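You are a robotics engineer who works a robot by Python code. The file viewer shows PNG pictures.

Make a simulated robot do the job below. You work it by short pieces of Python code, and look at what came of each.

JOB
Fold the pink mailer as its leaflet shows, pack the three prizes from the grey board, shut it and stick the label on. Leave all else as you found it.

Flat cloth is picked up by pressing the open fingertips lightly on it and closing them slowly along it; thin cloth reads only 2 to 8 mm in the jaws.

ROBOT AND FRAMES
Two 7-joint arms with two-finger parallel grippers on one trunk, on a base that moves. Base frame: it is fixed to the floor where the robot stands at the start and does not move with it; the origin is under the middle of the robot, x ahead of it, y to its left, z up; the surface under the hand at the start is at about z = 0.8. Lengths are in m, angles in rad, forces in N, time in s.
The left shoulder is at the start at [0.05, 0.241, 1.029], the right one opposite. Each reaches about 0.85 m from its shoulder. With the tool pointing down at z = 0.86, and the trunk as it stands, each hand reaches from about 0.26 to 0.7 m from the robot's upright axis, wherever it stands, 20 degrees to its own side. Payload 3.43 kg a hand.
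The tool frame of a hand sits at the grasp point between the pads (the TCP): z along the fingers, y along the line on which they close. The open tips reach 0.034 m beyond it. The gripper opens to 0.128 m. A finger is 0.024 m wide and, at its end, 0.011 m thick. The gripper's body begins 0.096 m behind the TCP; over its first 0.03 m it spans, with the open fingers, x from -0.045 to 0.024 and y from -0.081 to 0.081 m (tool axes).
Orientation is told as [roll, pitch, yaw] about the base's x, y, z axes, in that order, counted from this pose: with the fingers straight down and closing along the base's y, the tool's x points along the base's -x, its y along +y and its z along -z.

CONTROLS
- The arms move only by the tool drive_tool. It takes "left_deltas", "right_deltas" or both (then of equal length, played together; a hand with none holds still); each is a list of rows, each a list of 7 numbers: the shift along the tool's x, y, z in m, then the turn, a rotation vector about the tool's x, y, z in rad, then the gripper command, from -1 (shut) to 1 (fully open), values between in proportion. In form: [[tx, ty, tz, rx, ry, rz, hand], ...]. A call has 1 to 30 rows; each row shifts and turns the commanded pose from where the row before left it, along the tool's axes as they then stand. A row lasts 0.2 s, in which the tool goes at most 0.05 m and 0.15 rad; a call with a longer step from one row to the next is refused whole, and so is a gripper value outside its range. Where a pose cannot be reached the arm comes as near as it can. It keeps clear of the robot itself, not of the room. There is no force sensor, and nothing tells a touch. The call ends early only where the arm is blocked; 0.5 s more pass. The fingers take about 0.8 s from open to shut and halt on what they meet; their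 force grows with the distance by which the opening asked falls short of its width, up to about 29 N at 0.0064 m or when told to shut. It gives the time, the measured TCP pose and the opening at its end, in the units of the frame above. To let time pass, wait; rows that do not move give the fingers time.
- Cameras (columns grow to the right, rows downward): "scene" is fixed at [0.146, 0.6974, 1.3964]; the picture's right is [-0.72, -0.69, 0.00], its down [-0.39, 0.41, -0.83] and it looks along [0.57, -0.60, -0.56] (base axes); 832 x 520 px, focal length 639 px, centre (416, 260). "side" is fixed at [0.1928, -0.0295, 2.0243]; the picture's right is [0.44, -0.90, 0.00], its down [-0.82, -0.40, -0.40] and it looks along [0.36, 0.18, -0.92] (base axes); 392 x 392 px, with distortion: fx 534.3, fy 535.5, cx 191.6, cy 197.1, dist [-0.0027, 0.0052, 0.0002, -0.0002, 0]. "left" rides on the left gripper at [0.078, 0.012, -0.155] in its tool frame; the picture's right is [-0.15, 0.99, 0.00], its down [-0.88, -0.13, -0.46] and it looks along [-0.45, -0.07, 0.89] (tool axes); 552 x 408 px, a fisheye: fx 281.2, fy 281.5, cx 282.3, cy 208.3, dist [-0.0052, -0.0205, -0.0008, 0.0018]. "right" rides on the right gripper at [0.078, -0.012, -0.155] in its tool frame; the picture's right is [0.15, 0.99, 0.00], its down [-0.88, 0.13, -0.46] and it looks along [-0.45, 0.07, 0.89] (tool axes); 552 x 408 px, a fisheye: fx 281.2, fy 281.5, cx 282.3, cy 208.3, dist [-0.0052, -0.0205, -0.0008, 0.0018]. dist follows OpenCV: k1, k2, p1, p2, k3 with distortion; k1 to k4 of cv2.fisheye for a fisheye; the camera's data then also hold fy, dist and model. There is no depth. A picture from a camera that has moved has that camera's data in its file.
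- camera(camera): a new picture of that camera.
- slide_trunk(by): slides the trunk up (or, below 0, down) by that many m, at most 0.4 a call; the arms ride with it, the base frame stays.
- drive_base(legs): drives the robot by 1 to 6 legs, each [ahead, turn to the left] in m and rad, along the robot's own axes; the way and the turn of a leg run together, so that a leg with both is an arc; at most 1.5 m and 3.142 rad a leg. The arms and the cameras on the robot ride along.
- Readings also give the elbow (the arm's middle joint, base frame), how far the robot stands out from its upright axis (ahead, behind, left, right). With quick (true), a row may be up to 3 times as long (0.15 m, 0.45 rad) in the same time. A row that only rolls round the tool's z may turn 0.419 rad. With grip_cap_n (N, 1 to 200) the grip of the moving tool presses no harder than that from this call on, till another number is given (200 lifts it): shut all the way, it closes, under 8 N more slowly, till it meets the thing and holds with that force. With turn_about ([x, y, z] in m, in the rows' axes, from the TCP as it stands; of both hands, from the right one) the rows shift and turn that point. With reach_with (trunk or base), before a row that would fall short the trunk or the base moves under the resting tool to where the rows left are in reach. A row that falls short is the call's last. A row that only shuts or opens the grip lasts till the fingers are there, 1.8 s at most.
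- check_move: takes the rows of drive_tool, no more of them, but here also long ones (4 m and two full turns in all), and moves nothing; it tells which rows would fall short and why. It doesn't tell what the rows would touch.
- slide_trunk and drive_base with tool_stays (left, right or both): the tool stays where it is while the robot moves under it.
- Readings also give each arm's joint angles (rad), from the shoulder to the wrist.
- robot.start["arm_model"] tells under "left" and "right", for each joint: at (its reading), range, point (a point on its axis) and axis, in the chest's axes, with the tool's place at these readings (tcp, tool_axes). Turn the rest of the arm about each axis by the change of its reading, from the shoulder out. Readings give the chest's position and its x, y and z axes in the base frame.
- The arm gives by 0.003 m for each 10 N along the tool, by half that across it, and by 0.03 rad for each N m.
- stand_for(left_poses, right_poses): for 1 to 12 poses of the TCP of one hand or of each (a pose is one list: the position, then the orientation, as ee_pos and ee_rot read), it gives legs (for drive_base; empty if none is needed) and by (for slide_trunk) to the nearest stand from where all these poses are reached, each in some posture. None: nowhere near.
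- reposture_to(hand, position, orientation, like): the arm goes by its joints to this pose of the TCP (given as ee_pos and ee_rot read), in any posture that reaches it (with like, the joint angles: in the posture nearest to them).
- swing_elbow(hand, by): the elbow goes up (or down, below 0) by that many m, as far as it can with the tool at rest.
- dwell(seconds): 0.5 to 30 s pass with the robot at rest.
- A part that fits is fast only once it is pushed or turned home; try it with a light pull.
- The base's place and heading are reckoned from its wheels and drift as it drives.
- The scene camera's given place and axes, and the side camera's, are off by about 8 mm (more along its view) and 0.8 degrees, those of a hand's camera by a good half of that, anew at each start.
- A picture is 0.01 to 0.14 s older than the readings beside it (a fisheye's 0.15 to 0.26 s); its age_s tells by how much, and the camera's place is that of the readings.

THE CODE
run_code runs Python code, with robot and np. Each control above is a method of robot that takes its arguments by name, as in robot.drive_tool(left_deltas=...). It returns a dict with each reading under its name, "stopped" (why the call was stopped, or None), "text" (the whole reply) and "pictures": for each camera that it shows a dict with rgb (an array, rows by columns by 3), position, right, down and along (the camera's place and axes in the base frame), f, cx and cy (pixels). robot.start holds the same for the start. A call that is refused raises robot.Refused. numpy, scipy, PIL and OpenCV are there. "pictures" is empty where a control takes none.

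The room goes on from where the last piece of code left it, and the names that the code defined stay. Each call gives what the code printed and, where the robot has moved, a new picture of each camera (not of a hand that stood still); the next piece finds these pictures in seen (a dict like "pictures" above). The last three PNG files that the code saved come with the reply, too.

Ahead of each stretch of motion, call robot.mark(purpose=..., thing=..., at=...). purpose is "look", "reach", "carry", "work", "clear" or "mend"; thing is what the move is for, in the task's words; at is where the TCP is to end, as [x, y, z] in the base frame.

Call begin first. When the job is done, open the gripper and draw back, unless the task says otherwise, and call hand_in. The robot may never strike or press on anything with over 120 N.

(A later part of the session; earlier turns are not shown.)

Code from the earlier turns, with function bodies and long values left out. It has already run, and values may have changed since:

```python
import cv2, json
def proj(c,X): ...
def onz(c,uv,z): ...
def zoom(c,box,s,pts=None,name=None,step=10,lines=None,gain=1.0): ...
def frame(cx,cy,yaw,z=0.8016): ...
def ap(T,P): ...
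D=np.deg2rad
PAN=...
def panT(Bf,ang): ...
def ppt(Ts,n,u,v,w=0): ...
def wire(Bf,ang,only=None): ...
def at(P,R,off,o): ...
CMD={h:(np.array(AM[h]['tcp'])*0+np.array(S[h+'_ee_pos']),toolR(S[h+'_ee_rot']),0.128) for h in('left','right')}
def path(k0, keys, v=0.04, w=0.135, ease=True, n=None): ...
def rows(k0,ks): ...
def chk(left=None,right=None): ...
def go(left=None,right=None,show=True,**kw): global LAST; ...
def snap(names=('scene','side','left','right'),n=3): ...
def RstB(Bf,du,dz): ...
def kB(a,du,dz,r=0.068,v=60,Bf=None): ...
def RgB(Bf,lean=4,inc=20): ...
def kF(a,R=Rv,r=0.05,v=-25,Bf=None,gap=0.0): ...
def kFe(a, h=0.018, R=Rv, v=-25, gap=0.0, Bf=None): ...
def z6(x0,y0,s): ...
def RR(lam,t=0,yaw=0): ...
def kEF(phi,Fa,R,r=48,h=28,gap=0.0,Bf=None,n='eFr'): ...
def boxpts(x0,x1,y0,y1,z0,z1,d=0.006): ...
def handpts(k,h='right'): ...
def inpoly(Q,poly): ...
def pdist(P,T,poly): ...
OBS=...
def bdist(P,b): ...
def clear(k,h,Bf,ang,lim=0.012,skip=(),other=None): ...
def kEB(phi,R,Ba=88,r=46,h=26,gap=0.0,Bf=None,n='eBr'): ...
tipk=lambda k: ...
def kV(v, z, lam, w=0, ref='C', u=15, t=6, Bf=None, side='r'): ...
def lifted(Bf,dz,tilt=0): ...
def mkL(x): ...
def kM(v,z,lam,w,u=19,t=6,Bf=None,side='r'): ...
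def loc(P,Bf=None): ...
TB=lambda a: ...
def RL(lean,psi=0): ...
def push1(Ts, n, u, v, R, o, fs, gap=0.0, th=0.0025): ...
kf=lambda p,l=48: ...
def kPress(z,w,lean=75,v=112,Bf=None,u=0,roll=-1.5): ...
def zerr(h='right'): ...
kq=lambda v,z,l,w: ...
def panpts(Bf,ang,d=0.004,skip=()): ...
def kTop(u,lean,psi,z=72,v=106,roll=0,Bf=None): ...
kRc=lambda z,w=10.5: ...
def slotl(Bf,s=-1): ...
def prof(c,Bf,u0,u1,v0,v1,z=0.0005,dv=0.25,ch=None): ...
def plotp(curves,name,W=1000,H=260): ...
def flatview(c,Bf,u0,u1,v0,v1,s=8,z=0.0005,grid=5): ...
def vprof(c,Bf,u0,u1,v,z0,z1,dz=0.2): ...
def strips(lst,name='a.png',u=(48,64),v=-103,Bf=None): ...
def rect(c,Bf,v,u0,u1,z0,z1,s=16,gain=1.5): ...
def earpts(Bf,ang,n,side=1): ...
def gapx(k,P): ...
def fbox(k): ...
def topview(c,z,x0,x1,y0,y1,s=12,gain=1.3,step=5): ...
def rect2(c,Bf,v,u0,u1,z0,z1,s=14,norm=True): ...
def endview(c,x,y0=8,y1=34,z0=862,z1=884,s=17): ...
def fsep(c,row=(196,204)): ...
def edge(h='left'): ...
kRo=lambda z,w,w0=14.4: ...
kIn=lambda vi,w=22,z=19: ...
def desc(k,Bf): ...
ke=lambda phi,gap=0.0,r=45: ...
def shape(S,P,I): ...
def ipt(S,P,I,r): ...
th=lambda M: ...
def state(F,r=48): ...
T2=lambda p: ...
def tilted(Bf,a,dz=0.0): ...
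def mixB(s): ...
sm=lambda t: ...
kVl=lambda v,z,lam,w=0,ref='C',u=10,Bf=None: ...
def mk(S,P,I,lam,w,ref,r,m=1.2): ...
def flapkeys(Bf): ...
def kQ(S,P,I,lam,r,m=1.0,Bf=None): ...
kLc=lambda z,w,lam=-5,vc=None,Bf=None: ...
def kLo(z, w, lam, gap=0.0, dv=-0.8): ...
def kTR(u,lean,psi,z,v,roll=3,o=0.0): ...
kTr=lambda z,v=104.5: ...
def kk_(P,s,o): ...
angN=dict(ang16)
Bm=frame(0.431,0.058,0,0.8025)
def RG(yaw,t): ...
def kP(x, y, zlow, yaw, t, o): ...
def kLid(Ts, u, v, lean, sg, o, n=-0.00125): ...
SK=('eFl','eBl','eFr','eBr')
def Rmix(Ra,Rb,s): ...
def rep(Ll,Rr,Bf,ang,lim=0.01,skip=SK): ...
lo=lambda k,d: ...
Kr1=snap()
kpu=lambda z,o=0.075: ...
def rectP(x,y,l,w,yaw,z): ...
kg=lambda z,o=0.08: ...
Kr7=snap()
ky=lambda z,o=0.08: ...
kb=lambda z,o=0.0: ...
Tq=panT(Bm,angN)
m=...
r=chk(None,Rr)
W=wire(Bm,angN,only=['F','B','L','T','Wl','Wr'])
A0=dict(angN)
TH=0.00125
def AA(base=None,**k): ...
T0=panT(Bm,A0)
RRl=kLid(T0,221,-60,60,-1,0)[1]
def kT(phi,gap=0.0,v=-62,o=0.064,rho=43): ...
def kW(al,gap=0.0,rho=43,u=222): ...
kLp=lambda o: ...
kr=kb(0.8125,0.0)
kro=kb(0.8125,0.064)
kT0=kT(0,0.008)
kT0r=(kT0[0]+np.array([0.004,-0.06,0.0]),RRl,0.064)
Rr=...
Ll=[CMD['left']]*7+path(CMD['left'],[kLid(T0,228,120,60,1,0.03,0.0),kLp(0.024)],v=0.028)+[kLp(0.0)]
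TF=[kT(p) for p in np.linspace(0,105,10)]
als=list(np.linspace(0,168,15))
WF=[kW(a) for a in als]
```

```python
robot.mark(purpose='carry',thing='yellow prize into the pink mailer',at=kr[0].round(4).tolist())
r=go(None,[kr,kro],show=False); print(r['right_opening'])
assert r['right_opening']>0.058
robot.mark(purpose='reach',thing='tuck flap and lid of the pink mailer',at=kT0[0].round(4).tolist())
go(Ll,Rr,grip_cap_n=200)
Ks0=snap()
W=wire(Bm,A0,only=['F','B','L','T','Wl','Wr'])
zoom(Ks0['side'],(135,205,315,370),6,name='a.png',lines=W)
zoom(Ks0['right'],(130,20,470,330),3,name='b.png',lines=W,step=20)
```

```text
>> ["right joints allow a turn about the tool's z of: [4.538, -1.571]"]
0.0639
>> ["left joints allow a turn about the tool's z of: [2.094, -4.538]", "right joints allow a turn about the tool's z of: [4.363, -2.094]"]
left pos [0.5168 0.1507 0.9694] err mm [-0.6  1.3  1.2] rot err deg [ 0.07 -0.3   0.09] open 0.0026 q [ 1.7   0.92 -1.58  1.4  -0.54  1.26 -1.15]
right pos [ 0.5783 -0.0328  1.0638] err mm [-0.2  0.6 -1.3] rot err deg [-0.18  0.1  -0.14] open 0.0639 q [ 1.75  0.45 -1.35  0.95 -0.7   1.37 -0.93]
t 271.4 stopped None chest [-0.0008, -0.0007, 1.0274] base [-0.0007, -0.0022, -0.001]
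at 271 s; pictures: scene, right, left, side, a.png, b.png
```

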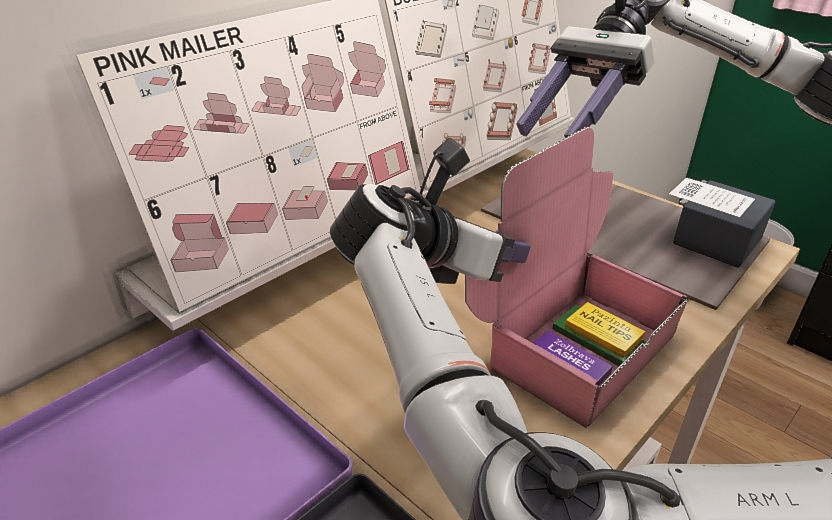

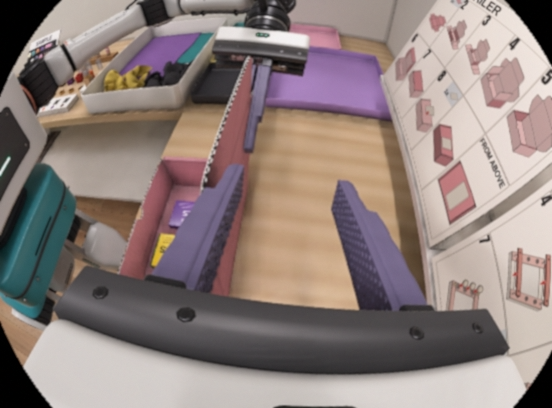

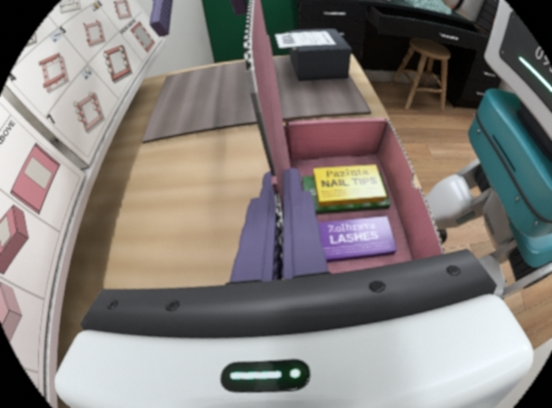

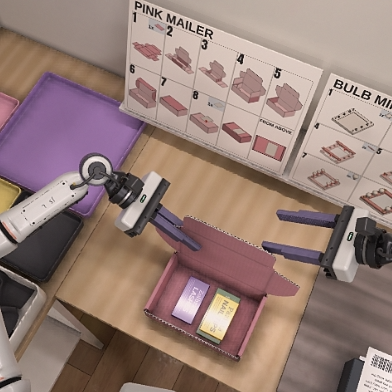

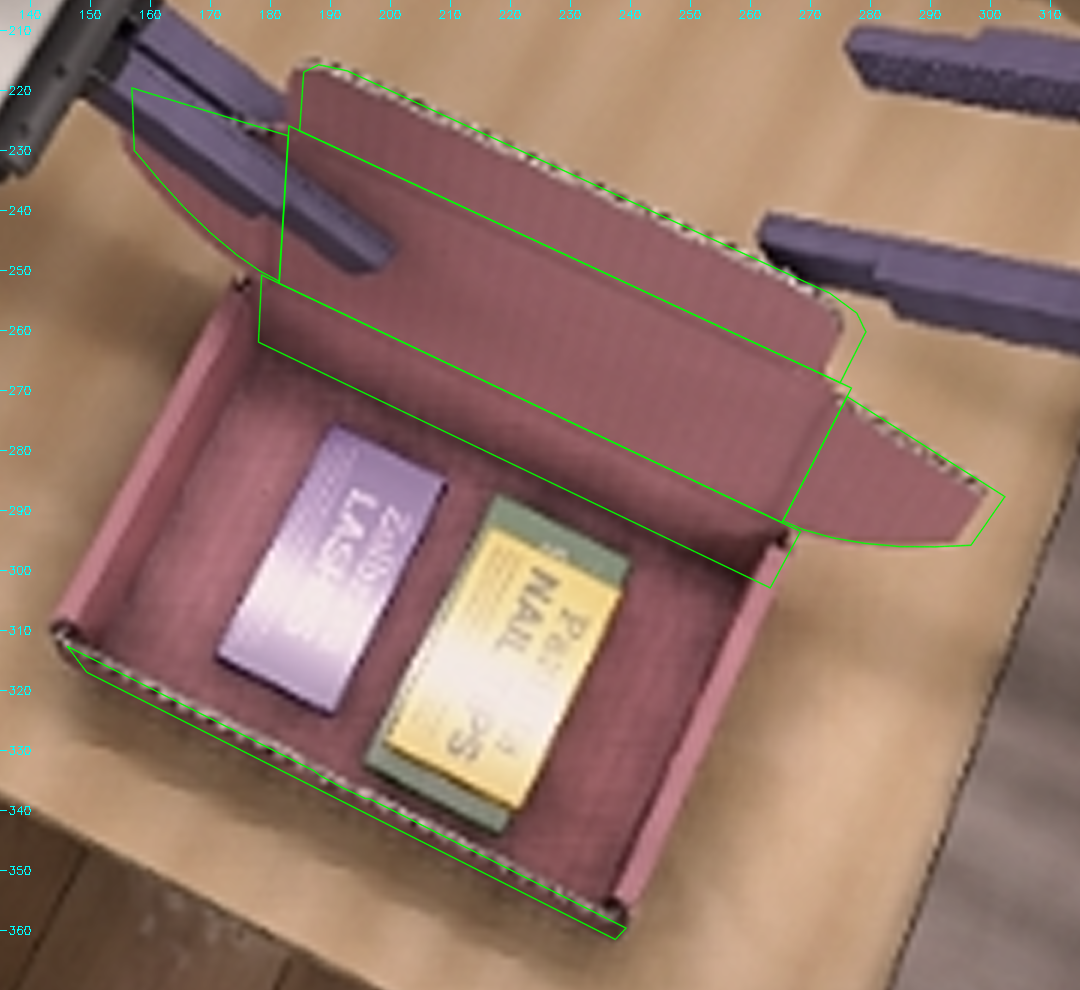

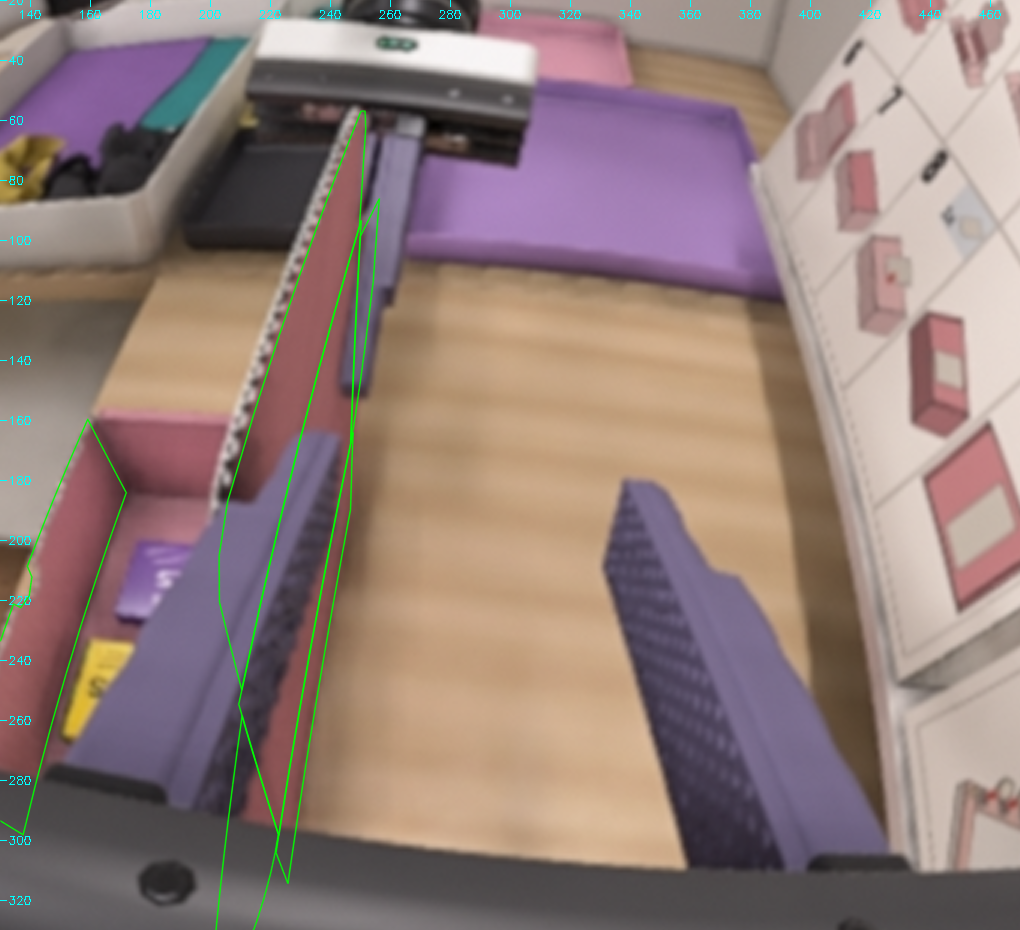

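```python
def shift(ca,cb,P,w=7):
    q=proj(ca,P)[0]; x,y=int(round(q[0])),int(round(q[1])); s=8
    f=lambda c,w: cv2.resize(cv2.cvtColor(c['rgb'][y-w:y+w+1,x-w:x+w+1],cv2.COLOR_RGB2GRAY).astype(np.float32),None,fx=s,fy=s,interpolation=cv2.INTER_CUBIC)
    m=cv2.matchTemplate(f(cb,w+6),f(ca,w),cv2.TM_CCOEFF_NORMED); j=np.unravel_index(m.argmax(),m.shape)
    d=np.array([j[1],j[0]])/s-6
    return d,round(float(m.max()),2),((onz(cb,q+d,P[2])[0]-P)*1000).round(1)[:2]
for n,u,v in[('F',-140,109),('F',-140,-109),('B',141,-109),('Wr',252,-162),('T',335,-93),('B',141,109)]:
    P=ppt(T0,n,u,v); print(n,u,v,shift(Kr7['side'],Ks0['side'],P),shift(Kr7['scene'],Ks0['scene'],P))
zoom(Ks0['scene'],(460,115,700,430),3.6,name='a.png',step=20,lines=wire(frame(0.431,0.063,0,0.8025),A0,only=['F','B','L','T','Wl','Wr']))
zoom(Ks0['left'],(235,0,455,290),3.6,name='b.png',step=20,lines=wire(frame(0.431,0.063,0,0.8025),A0,only=['F','B','L','T','Wl','Wr']))
```

```text
F -140 109 (array([-2.5  , -1.125]), 0.93, array([-0.3,  5.9])) (array([-2.5,  3. ]), 0.94, array([-0.4,  6. ]))
F -140 -109 (array([-3.125,  0.125]), 0.94, array([-3.1,  5.7])) (array([2.625, 0.75 ]), 0.72, array([-3.2, -0.9]))
B 141 -109 (array([-2.25,  0.75]), 0.97, array([-3.7,  3.7])) (array([0.75 , 1.875]), 0.91, array([-3.4,  3.5]))
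Wr 252 -162 (array([-2.375,  1.375]), 0.93, array([-4.6,  3.2])) (array([2.   , 1.875]), 0.97, array([-5. ,  3.3]))
T 335 -93 (array([-4.125,  4.75 ]), 0.73, array([-11.8,   3.3])) (array([-3.  , -2.75]), 0.52, array([ 7.5, -5.1]))
B 141 109 (array([-2.   , -0.875]), 0.77, array([-0.2,  4.9])) (array([-1.625,  1.625]), 0.83, array([-0.5,  3.9]))
at 271 s; pictures: a.png, b.png
```

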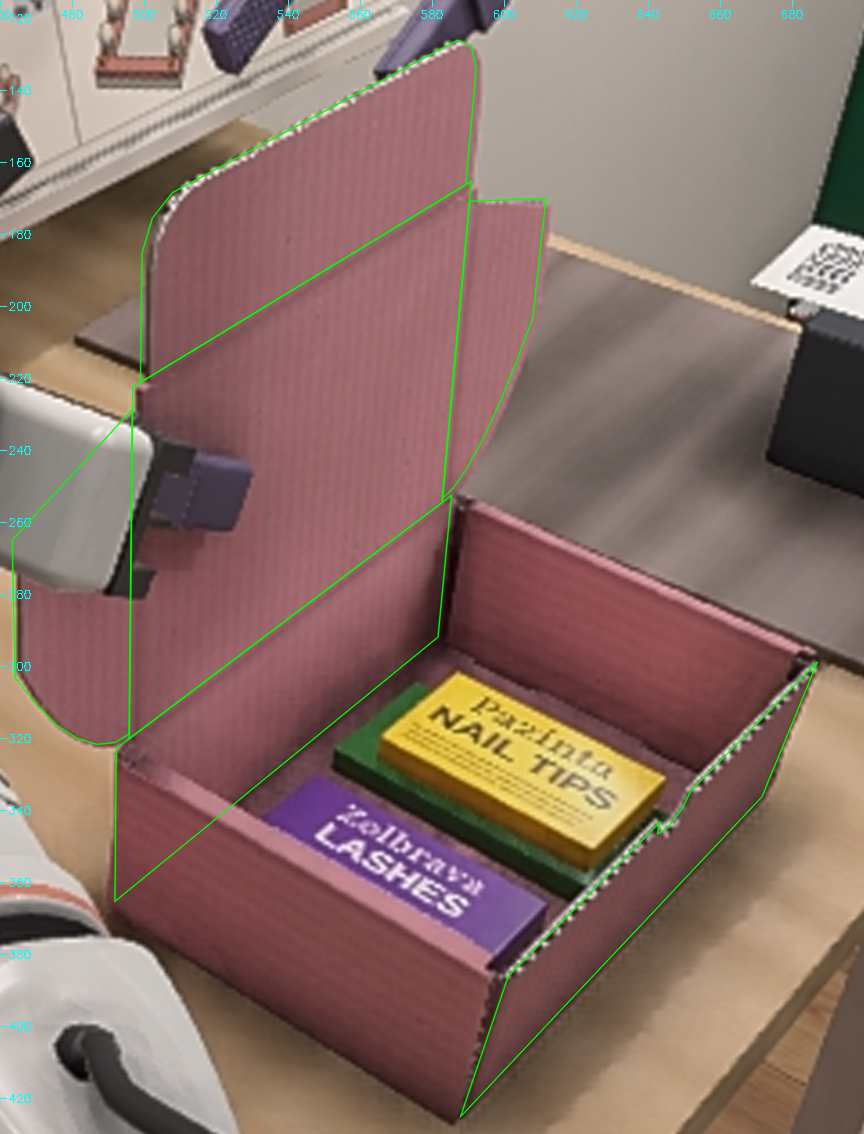

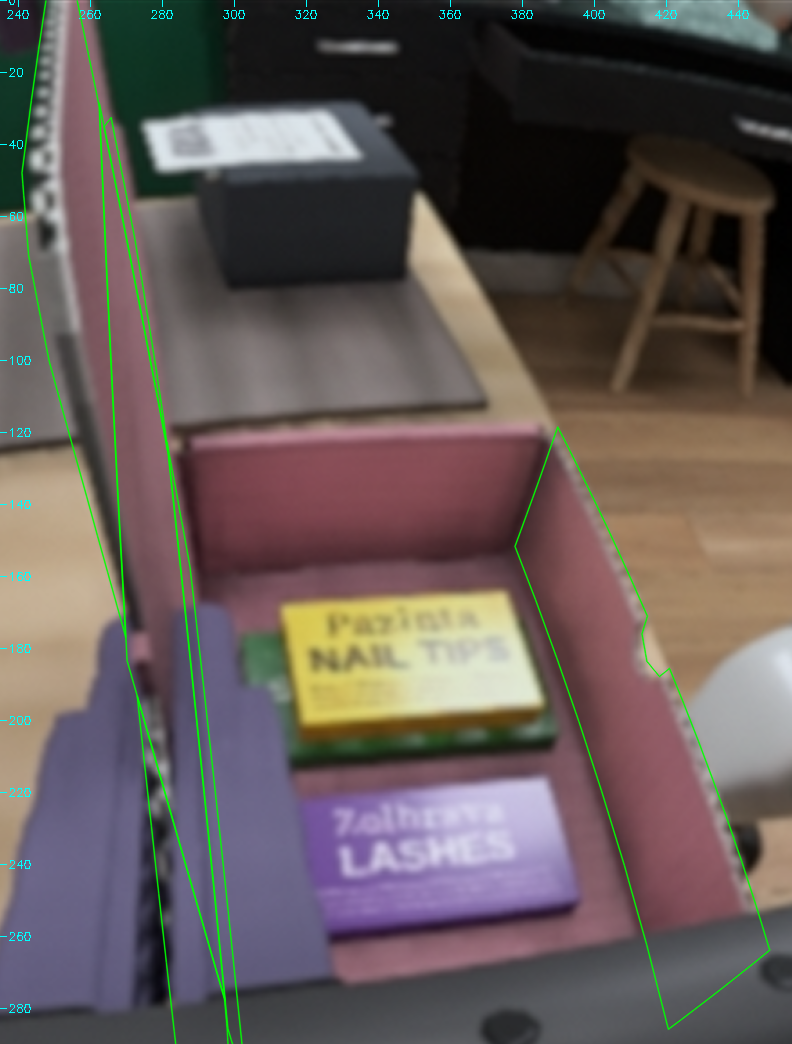

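```python
Bm=frame(0.4292,0.0627,-0.85,0.8025) if False else frame(0.4292,0.0627,D(-0.85),0.8025)
T0=panT(Bm,A0); RRl=kLid(T0,221,-60,60,-1,0)[1]
TF=[kT(-3)]+[kT(p) for p in np.linspace(7,105,9)]
robot.mark(purpose='work',thing='tuck flap of the pink mailer (fold)',at=TF[-1][0].round(4).tolist())
go(None,TF)
Ks1=snap()
W=wire(Bm,AA(T=105),only=['F','B','L','T','Wl','Wr'])
zoom(Ks1['scene'],(460,115,700,430),3.6,name='a.png',step=20,lines=W)
zoom(Ks1['left'],(200,0,480,290),3.6,name='b.png',step=20,lines=W)
```

```text
>> ["right joints allow a turn about the tool's z of: [4.538, -2.443]"]
left pos [0.5158 0.1498 0.969 ] err mm [-1.6  0.4  0.8] rot err deg [-0.08 -0.09 -0.53] open 0.0029 q [ 1.7   0.91 -1.58  1.39 -0.54  1.26 -1.15]
right pos [ 0.5101 -0.0284  1.0305] err mm [-2.1  1.6  1.8] rot err deg [ 0.41  0.14 -0.19] open 0.0639 q [ 1.68  0.68 -1.35  1.45 -0.74  1.13 -0.78]
t 273.8 stopped None chest [-0.0011, -0.0006, 1.0274] base [-0.0007, -0.0022, -0.001]
at 274 s; pictures: scene, right, side, a.png, b.png
```

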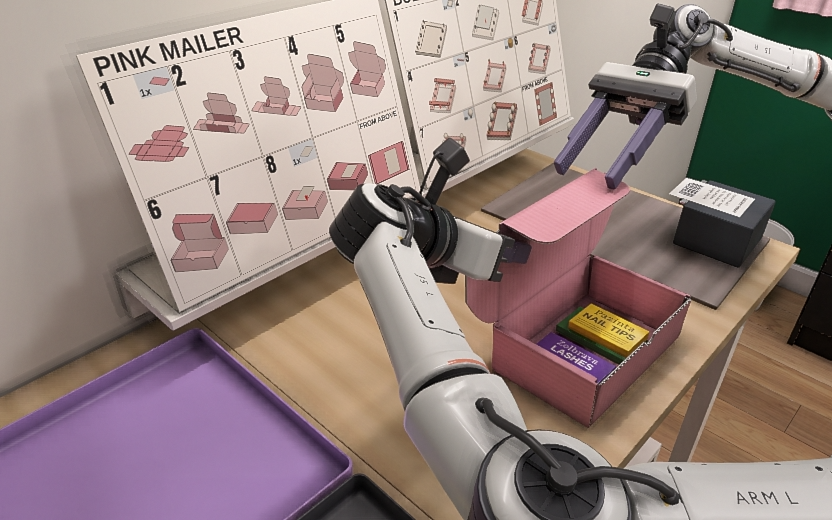

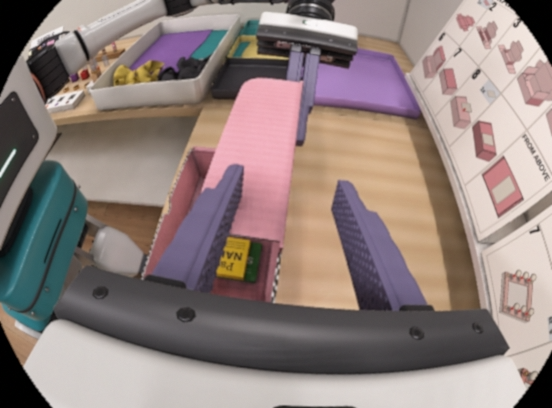

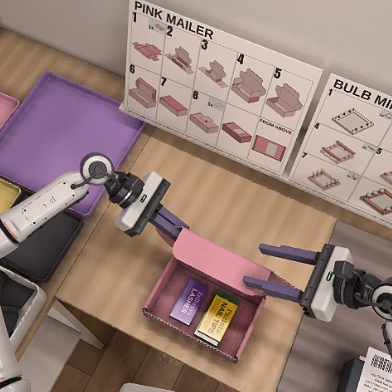

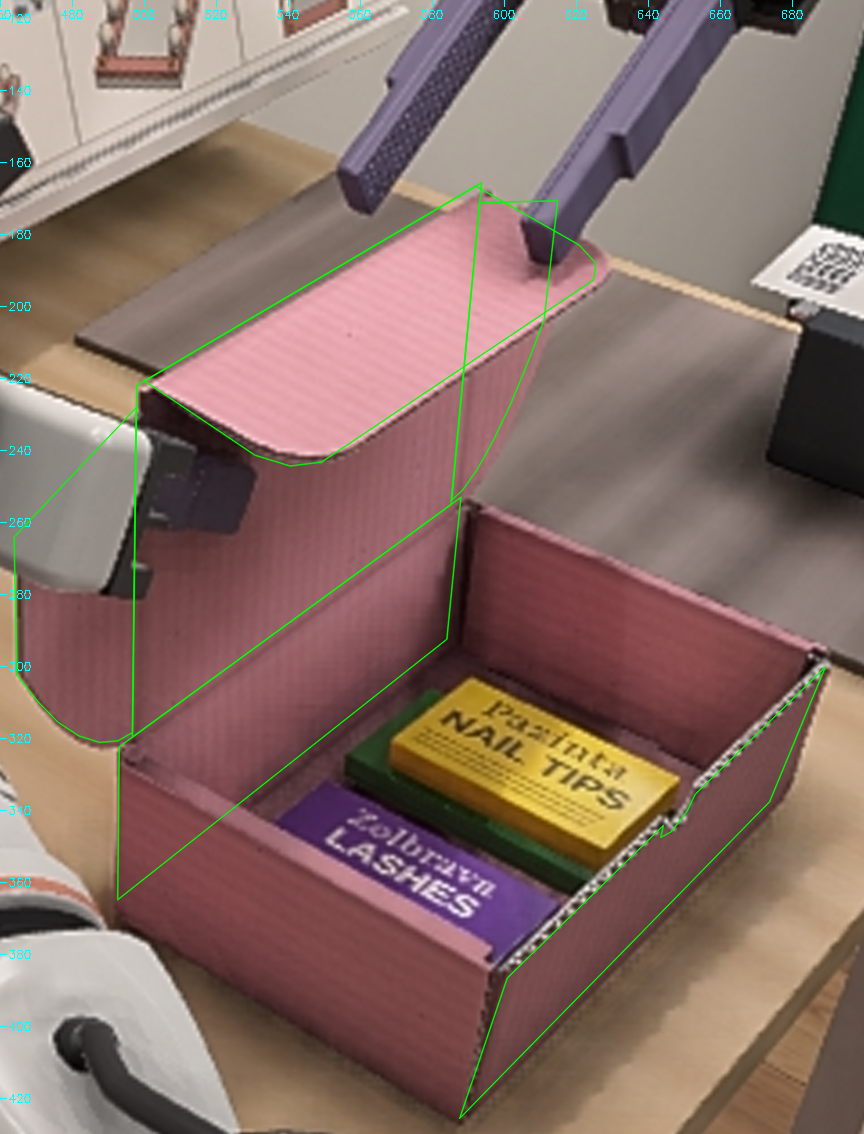

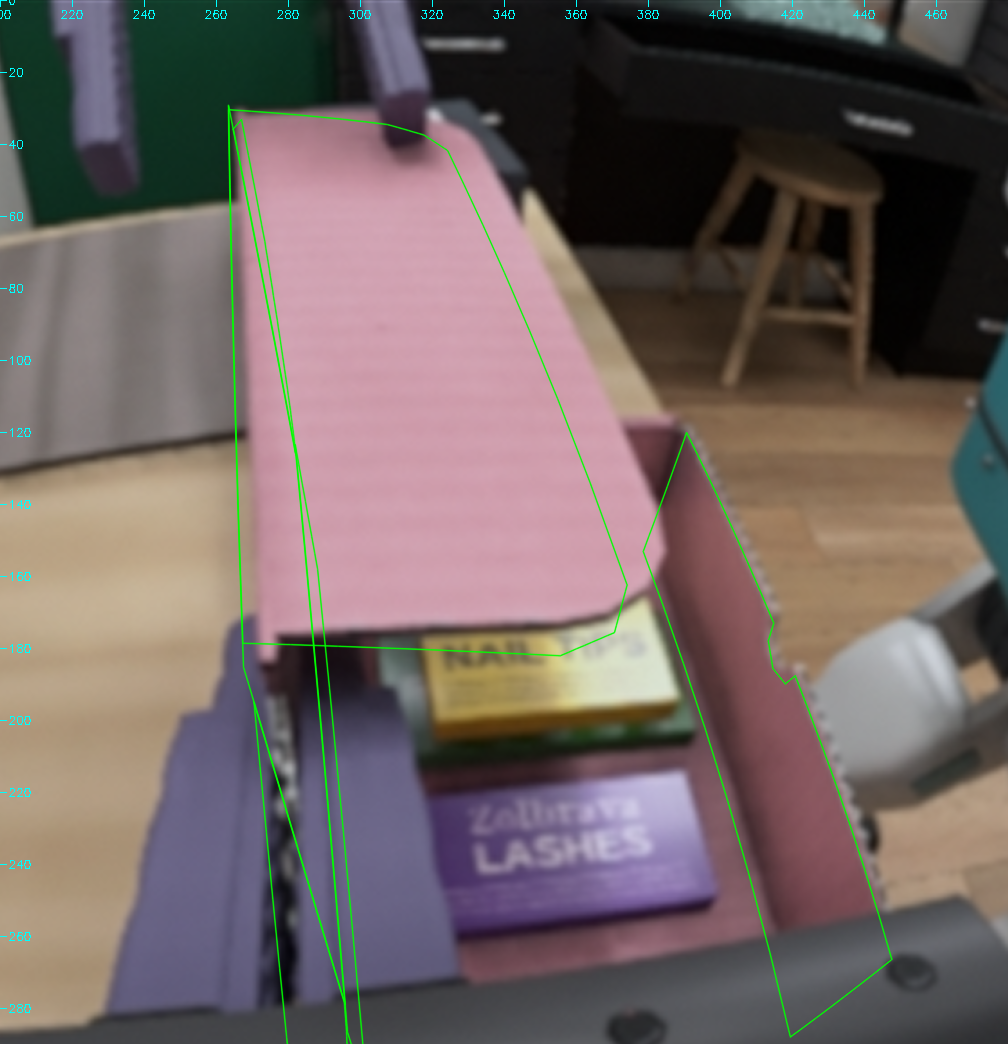

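```python
def kF(u,v,n,o,R=None,fs=-1,T=None):
    T=(T or T0)['L']; R=RRl if R is None else R
    return at(ap(T,np.array([[u,v,n]])/1000)[0],R,[0,fs*(o/2+0.0055),0.034],o)
def kW(al,gap=0.0,rho=43,u=222,omax=0.052):
    Tq=panT(Bm,AA(Wr=al)); k=push1(Tq,'Wr',u,-102-rho,RRl,0.064,-1,gap,TH)
    tipf=k[0]+RRl@np.array([0,-(0.032+0.0055),0.034])
    d=(tipf-T0['L'][:3,3])@T0['L'][:3,2]-0.0055
    o=omax if al<=100 else min(omax,max(d+TH+0.007,0.0))
    return at(tipf,RRl,[0,-(o/2+0.0055),0.034],o)
Rr=path(CMD['right'],[kT(80),kT(50,0.004,-72),kF(303,-120,28,0.058),kF(283,-140,-14,0.052),kW(0,0.008)],v=0.03)
dense=path(CMD['right'],Rr,v=0.008,ease=False)
for k in dense: print(k[0].round(3),clear(k,'right',Bm,AA(T=52),0.012,skip=SK),end=' ; ')
print(); chk(None,Rr)
```

```text
[ 0.514 -0.03   1.037] f-/T:0 ; [ 0.517 -0.03   1.044] f-/T:0 ; [ 0.521 -0.031  1.05 ] f-/T:0 ; [ 0.528 -0.033  1.057] f-/T:0 ; [ 0.534 -0.036  1.063] f-/T:2 ; [ 0.538 -0.039  1.066] f-/T:6 ; [ 0.537 -0.044  1.065] f-/T:6 ; [ 0.535 -0.052  1.064] f-/T:4 ; [ 0.533 -0.06   1.061] f-/T:1 ; [ 0.531 -0.068  1.059] f-/T:5 ; [ 0.531 -0.075  1.056] f-/T:10 ; [ 0.53  -0.083  1.052]  ; [ 0.53  -0.09   1.048]  ; [ 0.53  -0.094  1.045]  ; [ 0.536 -0.098  1.042]  ; [ 0.544 -0.101  1.04 ]  ; [ 0.553 -0.104  1.037]  ; [ 0.559 -0.106  1.033]  ; [ 0.561 -0.108  1.027]  ; [ 0.563 -0.11   1.019] f-/Wr:12 ; [ 0.564 -0.111  1.011] f-/Wr:10 ; [ 0.564 -0.112  1.004] f-/Wr:10 ; [ 0.563 -0.113  0.996] f-/Wr:10 ; [ 0.562 -0.113  0.988] f-/Wr:10 ; [ 0.561 -0.113  0.98 ] f-/Wr:10 ; [ 0.56  -0.114  0.973] f-/Wr:10 ; [ 0.559 -0.114  0.965] f-/Wr:9 ; 
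8 rows: every row is in reach
at 274 s; pictures: scene, side
```

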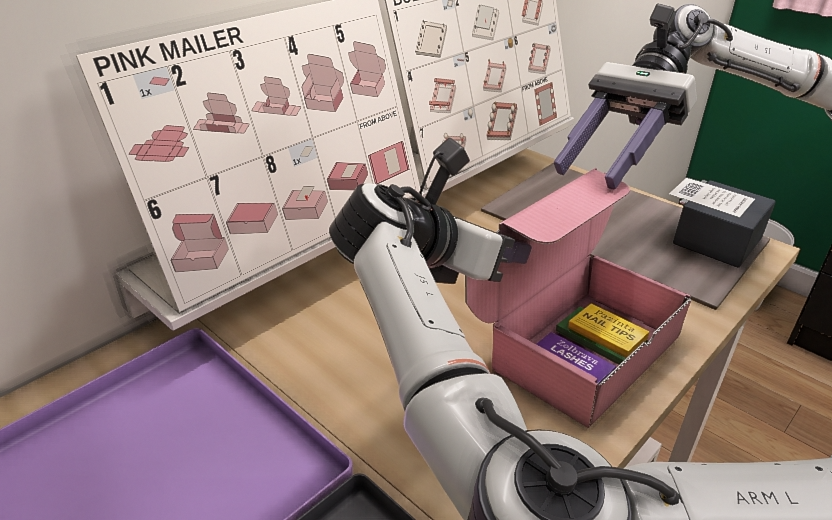

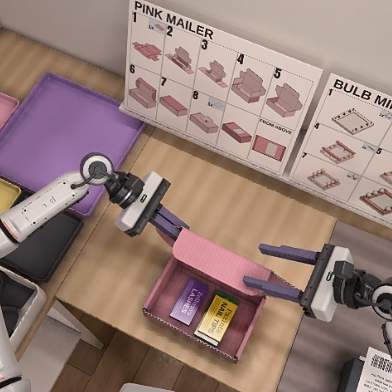

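```python
Rr=path(CMD['right'],[kT(80),kT(48,0.005,-72),kF(318,-112,22,0.058),kF(283,-140,-15,0.052),kW(0,0.008)],v=0.028)
robot.mark(purpose='reach',thing='right wing of the lid',at=Rr[-1][0].round(4).tolist())
go(None,Rr)
Ks2=snap()
W=wire(Bm,AA(T=52),only=['F','B','L','T','Wl','Wr'])
zoom(Ks2['scene'],(460,115,700,430),3.6,name='a.png',step=20,lines=W)
zoom(Ks2['right'],(130,0,430,300),3.4,name='b.png',step=20,lines=W)
```

```text
>> ["right joints allow a turn about the tool's z of: [4.538, -2.094]"]
left pos [0.517  0.1495 0.97  ] err mm [-0.4  0.1  1.8] rot err deg [ 0.12 -0.24 -0.06] open 0.0024 q [ 1.7   0.92 -1.58  1.4  -0.54  1.26 -1.15]
right pos [ 0.5598 -0.113   0.9638] err mm [ 0.7  0.7 -1.2] rot err deg [-0.22 -0.48  0.24] open 0.0522 q [ 1.54  0.72 -1.34  1.2  -0.72  1.31 -1.08]
t 276.2 stopped None chest [-0.0008, -0.0006, 1.0277] base [-0.0007, -0.0022, -0.001]
at 276 s; pictures: scene, right, side, a.png, b.png
```

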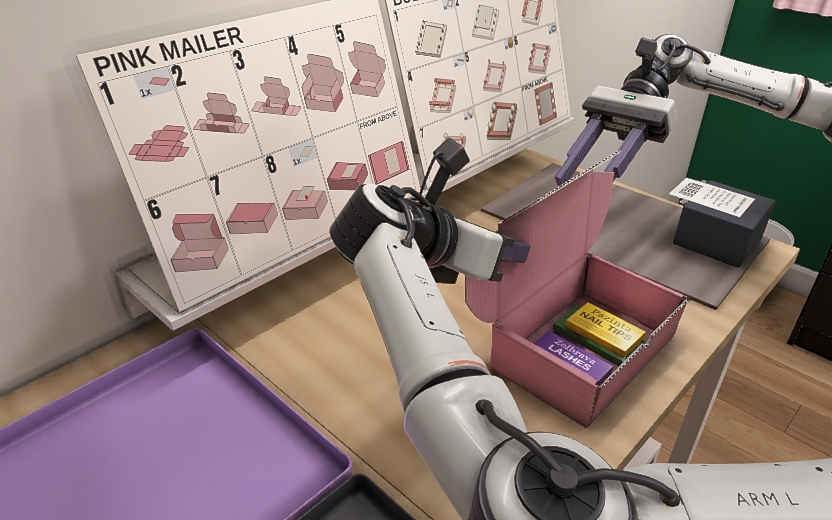

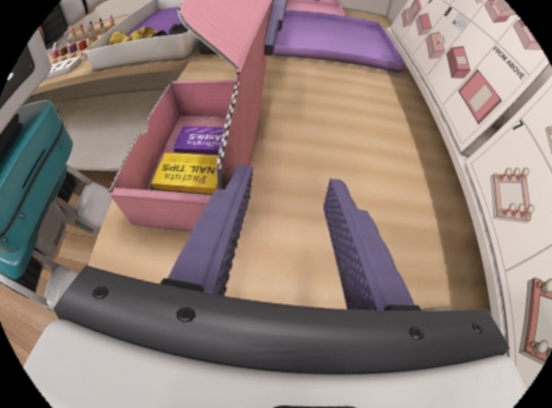

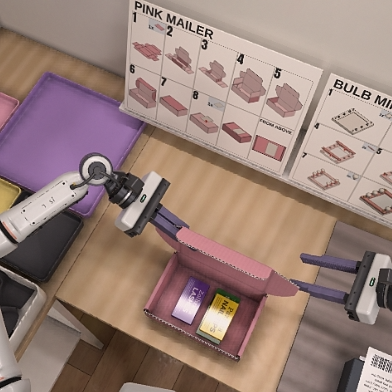

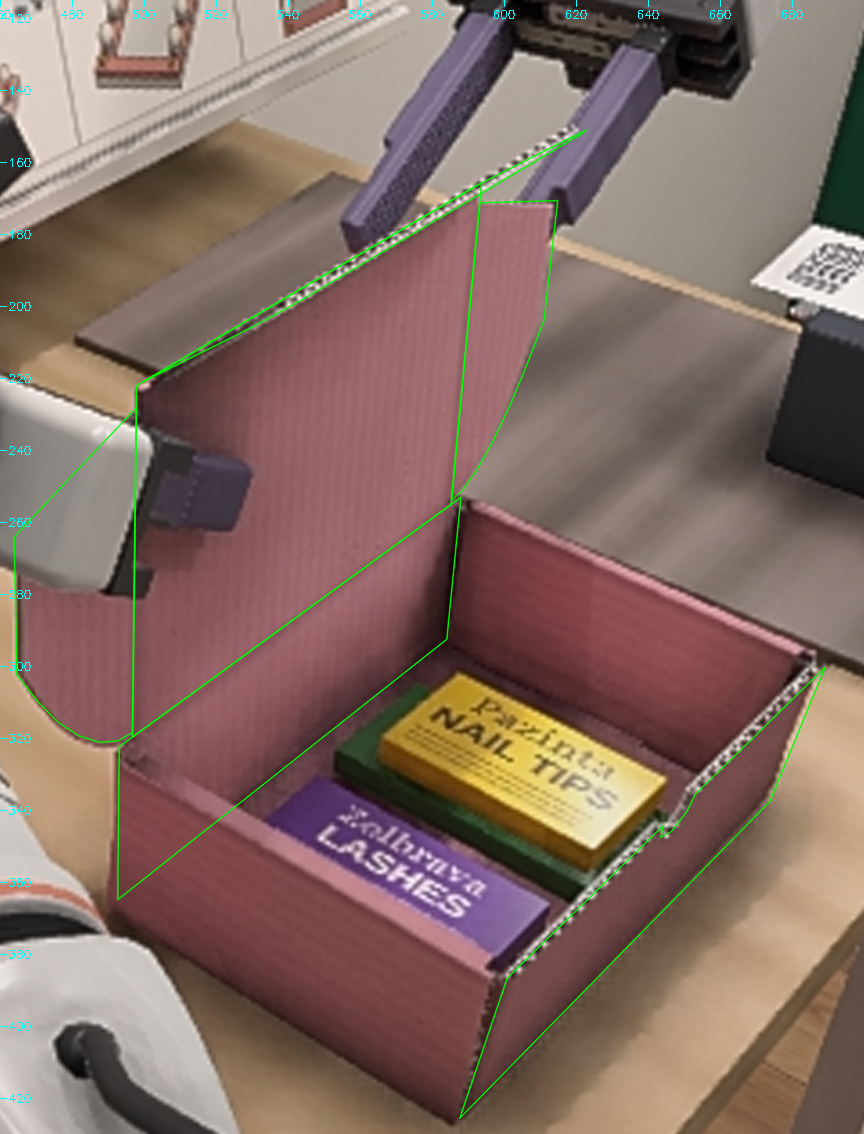

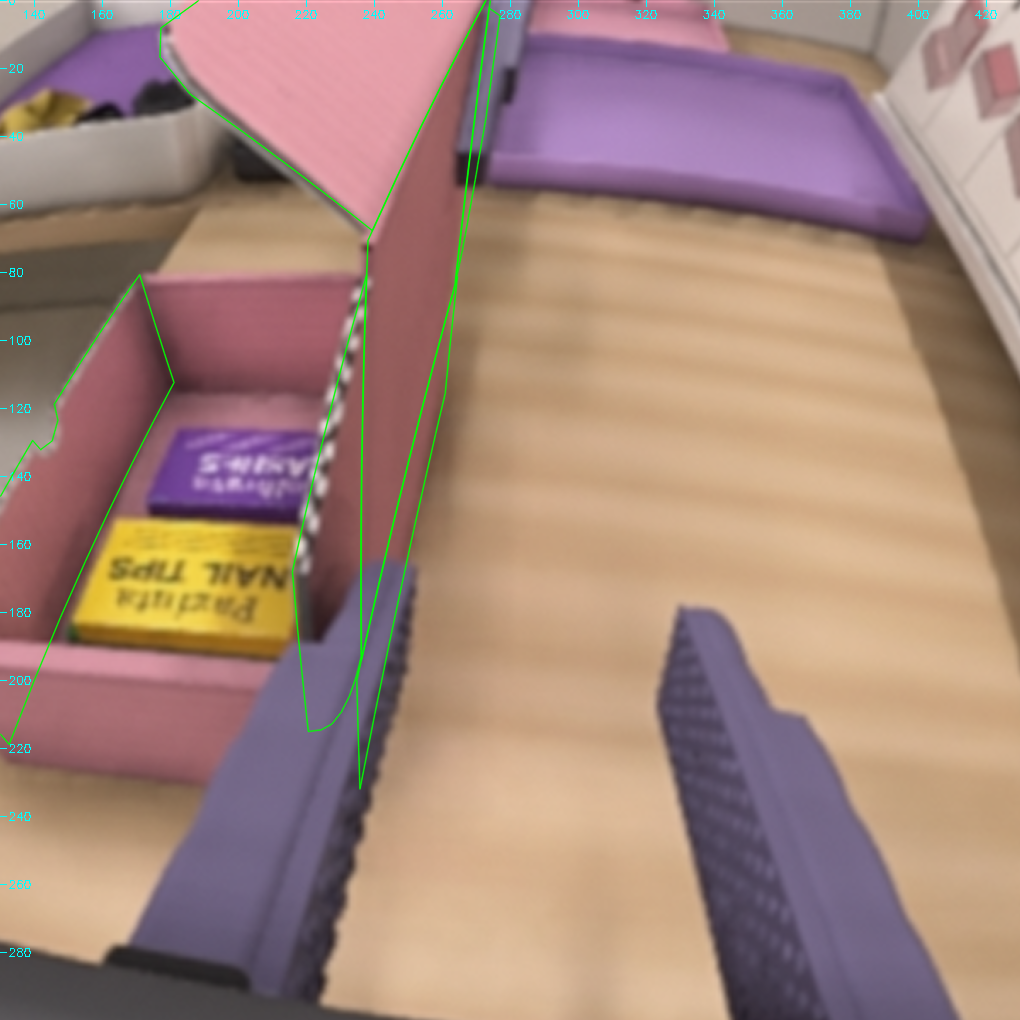

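```python
als=[-1]+list(np.linspace(11,167,14))
WF=[kW(a) for a in als]
kRp=lambda o,Tq=None: kLid(Tq or T0,222,-60,60,-1,o,0.0013)
WF+=[kRp(0.011)]
print([(round(k[2]*1000)) for k in WF])
robot.mark(purpose='work',thing='right wing of the lid (fold)',at=WF[-1][0].round(4).tolist())
go(None,WF)
Ks3=snap()
W=wire(Bm,AA(T=50,Wr=172),only=['F','B','L','T','Wl','Wr'])
zoom(Ks3['scene'],(460,115,700,430),3.6,name='a.png',step=20,lines=W)
zoom(Ks3['right'],(130,0,430,300),3.4,name='b.png',step=20,lines=W)
```

```text
[52, 52, 52, 52, 52, 52, 52, 52, 52, 46, 45, 41, 36, 29, 20, 11]
>> ["right joints allow a turn about the tool's z of: [4.538, -2.269]"]
left pos [0.5172 0.1499 0.9701] err mm [-0.2  0.5  1.9] rot err deg [ 0.   -0.25 -0.01] open 0.0024 q [ 1.7   0.92 -1.58  1.4  -0.54  1.26 -1.15]
right pos [ 0.513  -0.0261  0.9675] err mm [-0.   1.9 -1.8] rot err deg [-0.46 -0.21  0.06] open 0.011 q [ 1.57  0.7  -1.38  1.5  -0.78  1.06 -0.86]
t 279.6 stopped None chest [-0.0008, -0.0005, 1.0279] base [-0.0007, -0.0022, -0.001]
at 280 s; pictures: scene, right, side, a.png, b.png
```

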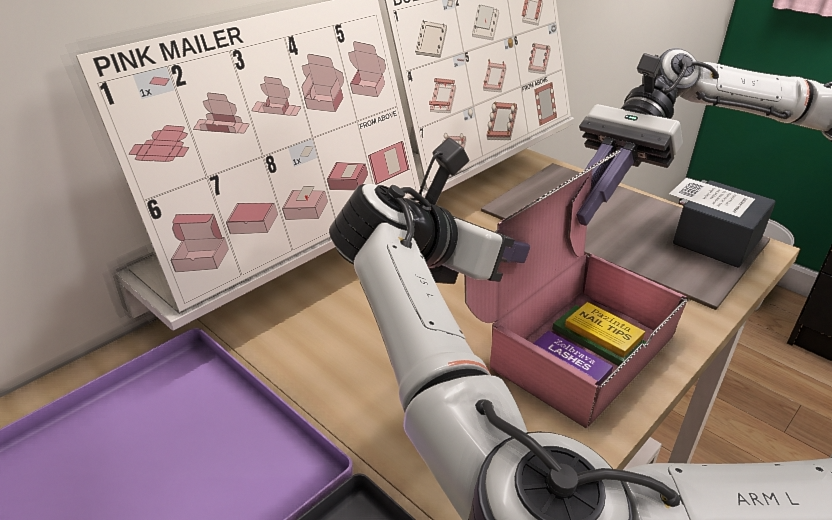

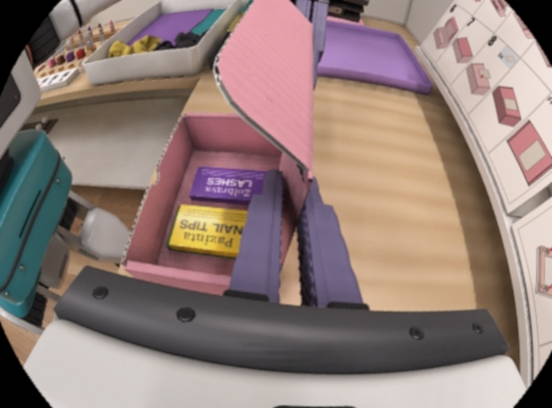

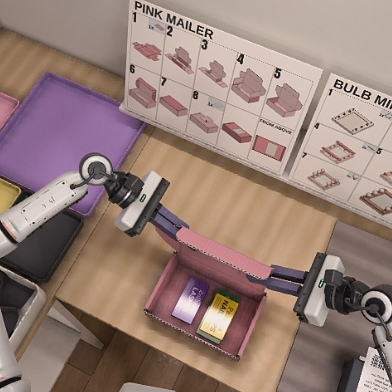

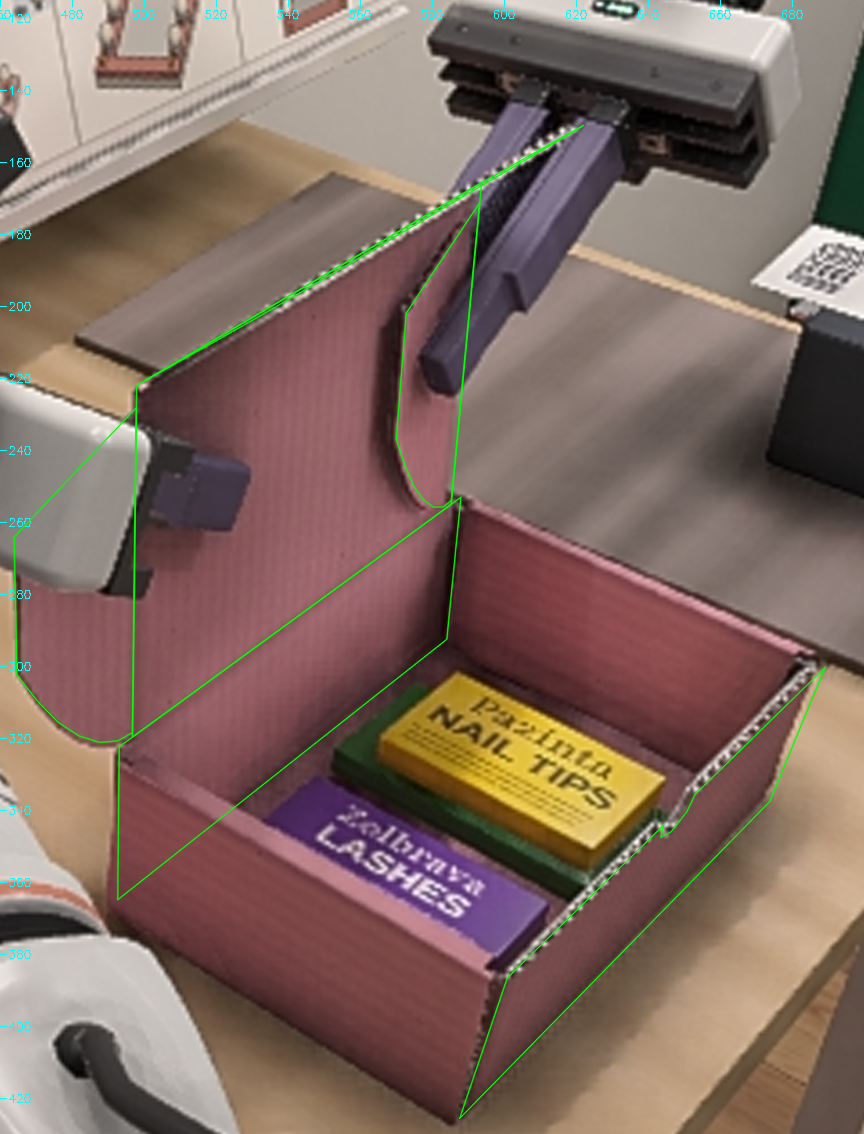

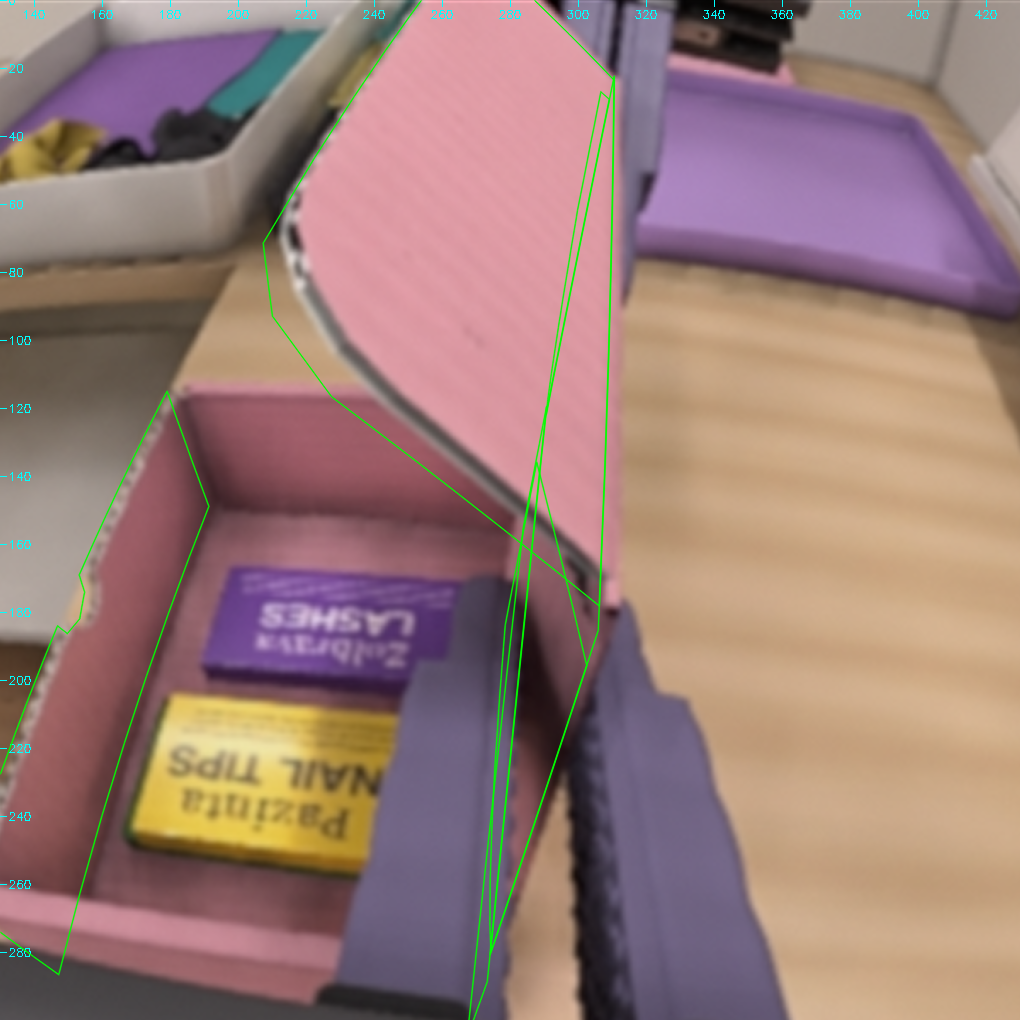

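```python
kRp=lambda o,Tq=None: kLid(Tq or T0,222,-60,60,-1,o,0.0008)
robot.mark(purpose='work',thing='lid of the pink mailer (hold)',at=kRp(0)[0].round(4).tolist())
go(None,[kRp(0.0),kRp(0.0),kRp(0.0)])
Ks4=snap()
W=wire(Bm,AA(T=50,Wr=178),only=['F','B','L','T','Wl','Wr'])
zoom(Ks4['scene'],(460,115,700,430),3.6,name='a.png',step=20,lines=W)
zoom(Ks4['left'],(200,0,480,290),3.6,name='b.png',step=20,lines=W)
```

```text
>> ["right joints allow a turn about the tool's z of: [4.538, -2.269]"]
left pos [0.5175 0.1494 0.9701] err mm [ 0.1 -0.   1.9] rot err deg [ 0.05 -0.16 -0.27] open 0.0024 q [ 1.7   0.91 -1.58  1.39 -0.54  1.26 -1.15]
right pos [ 0.5128 -0.0262  0.9674] err mm [-0.7  1.8 -1.8] rot err deg [-0.26 -0.06  1.16] open 0.0082 q [ 1.57  0.69 -1.38  1.48 -0.77  1.08 -0.88]
t 280.6 stopped None chest [-0.0008, -0.0006, 1.0279] base [-0.0007, -0.0022, -0.001]
at 281 s; pictures: scene, side, a.png, b.png
```

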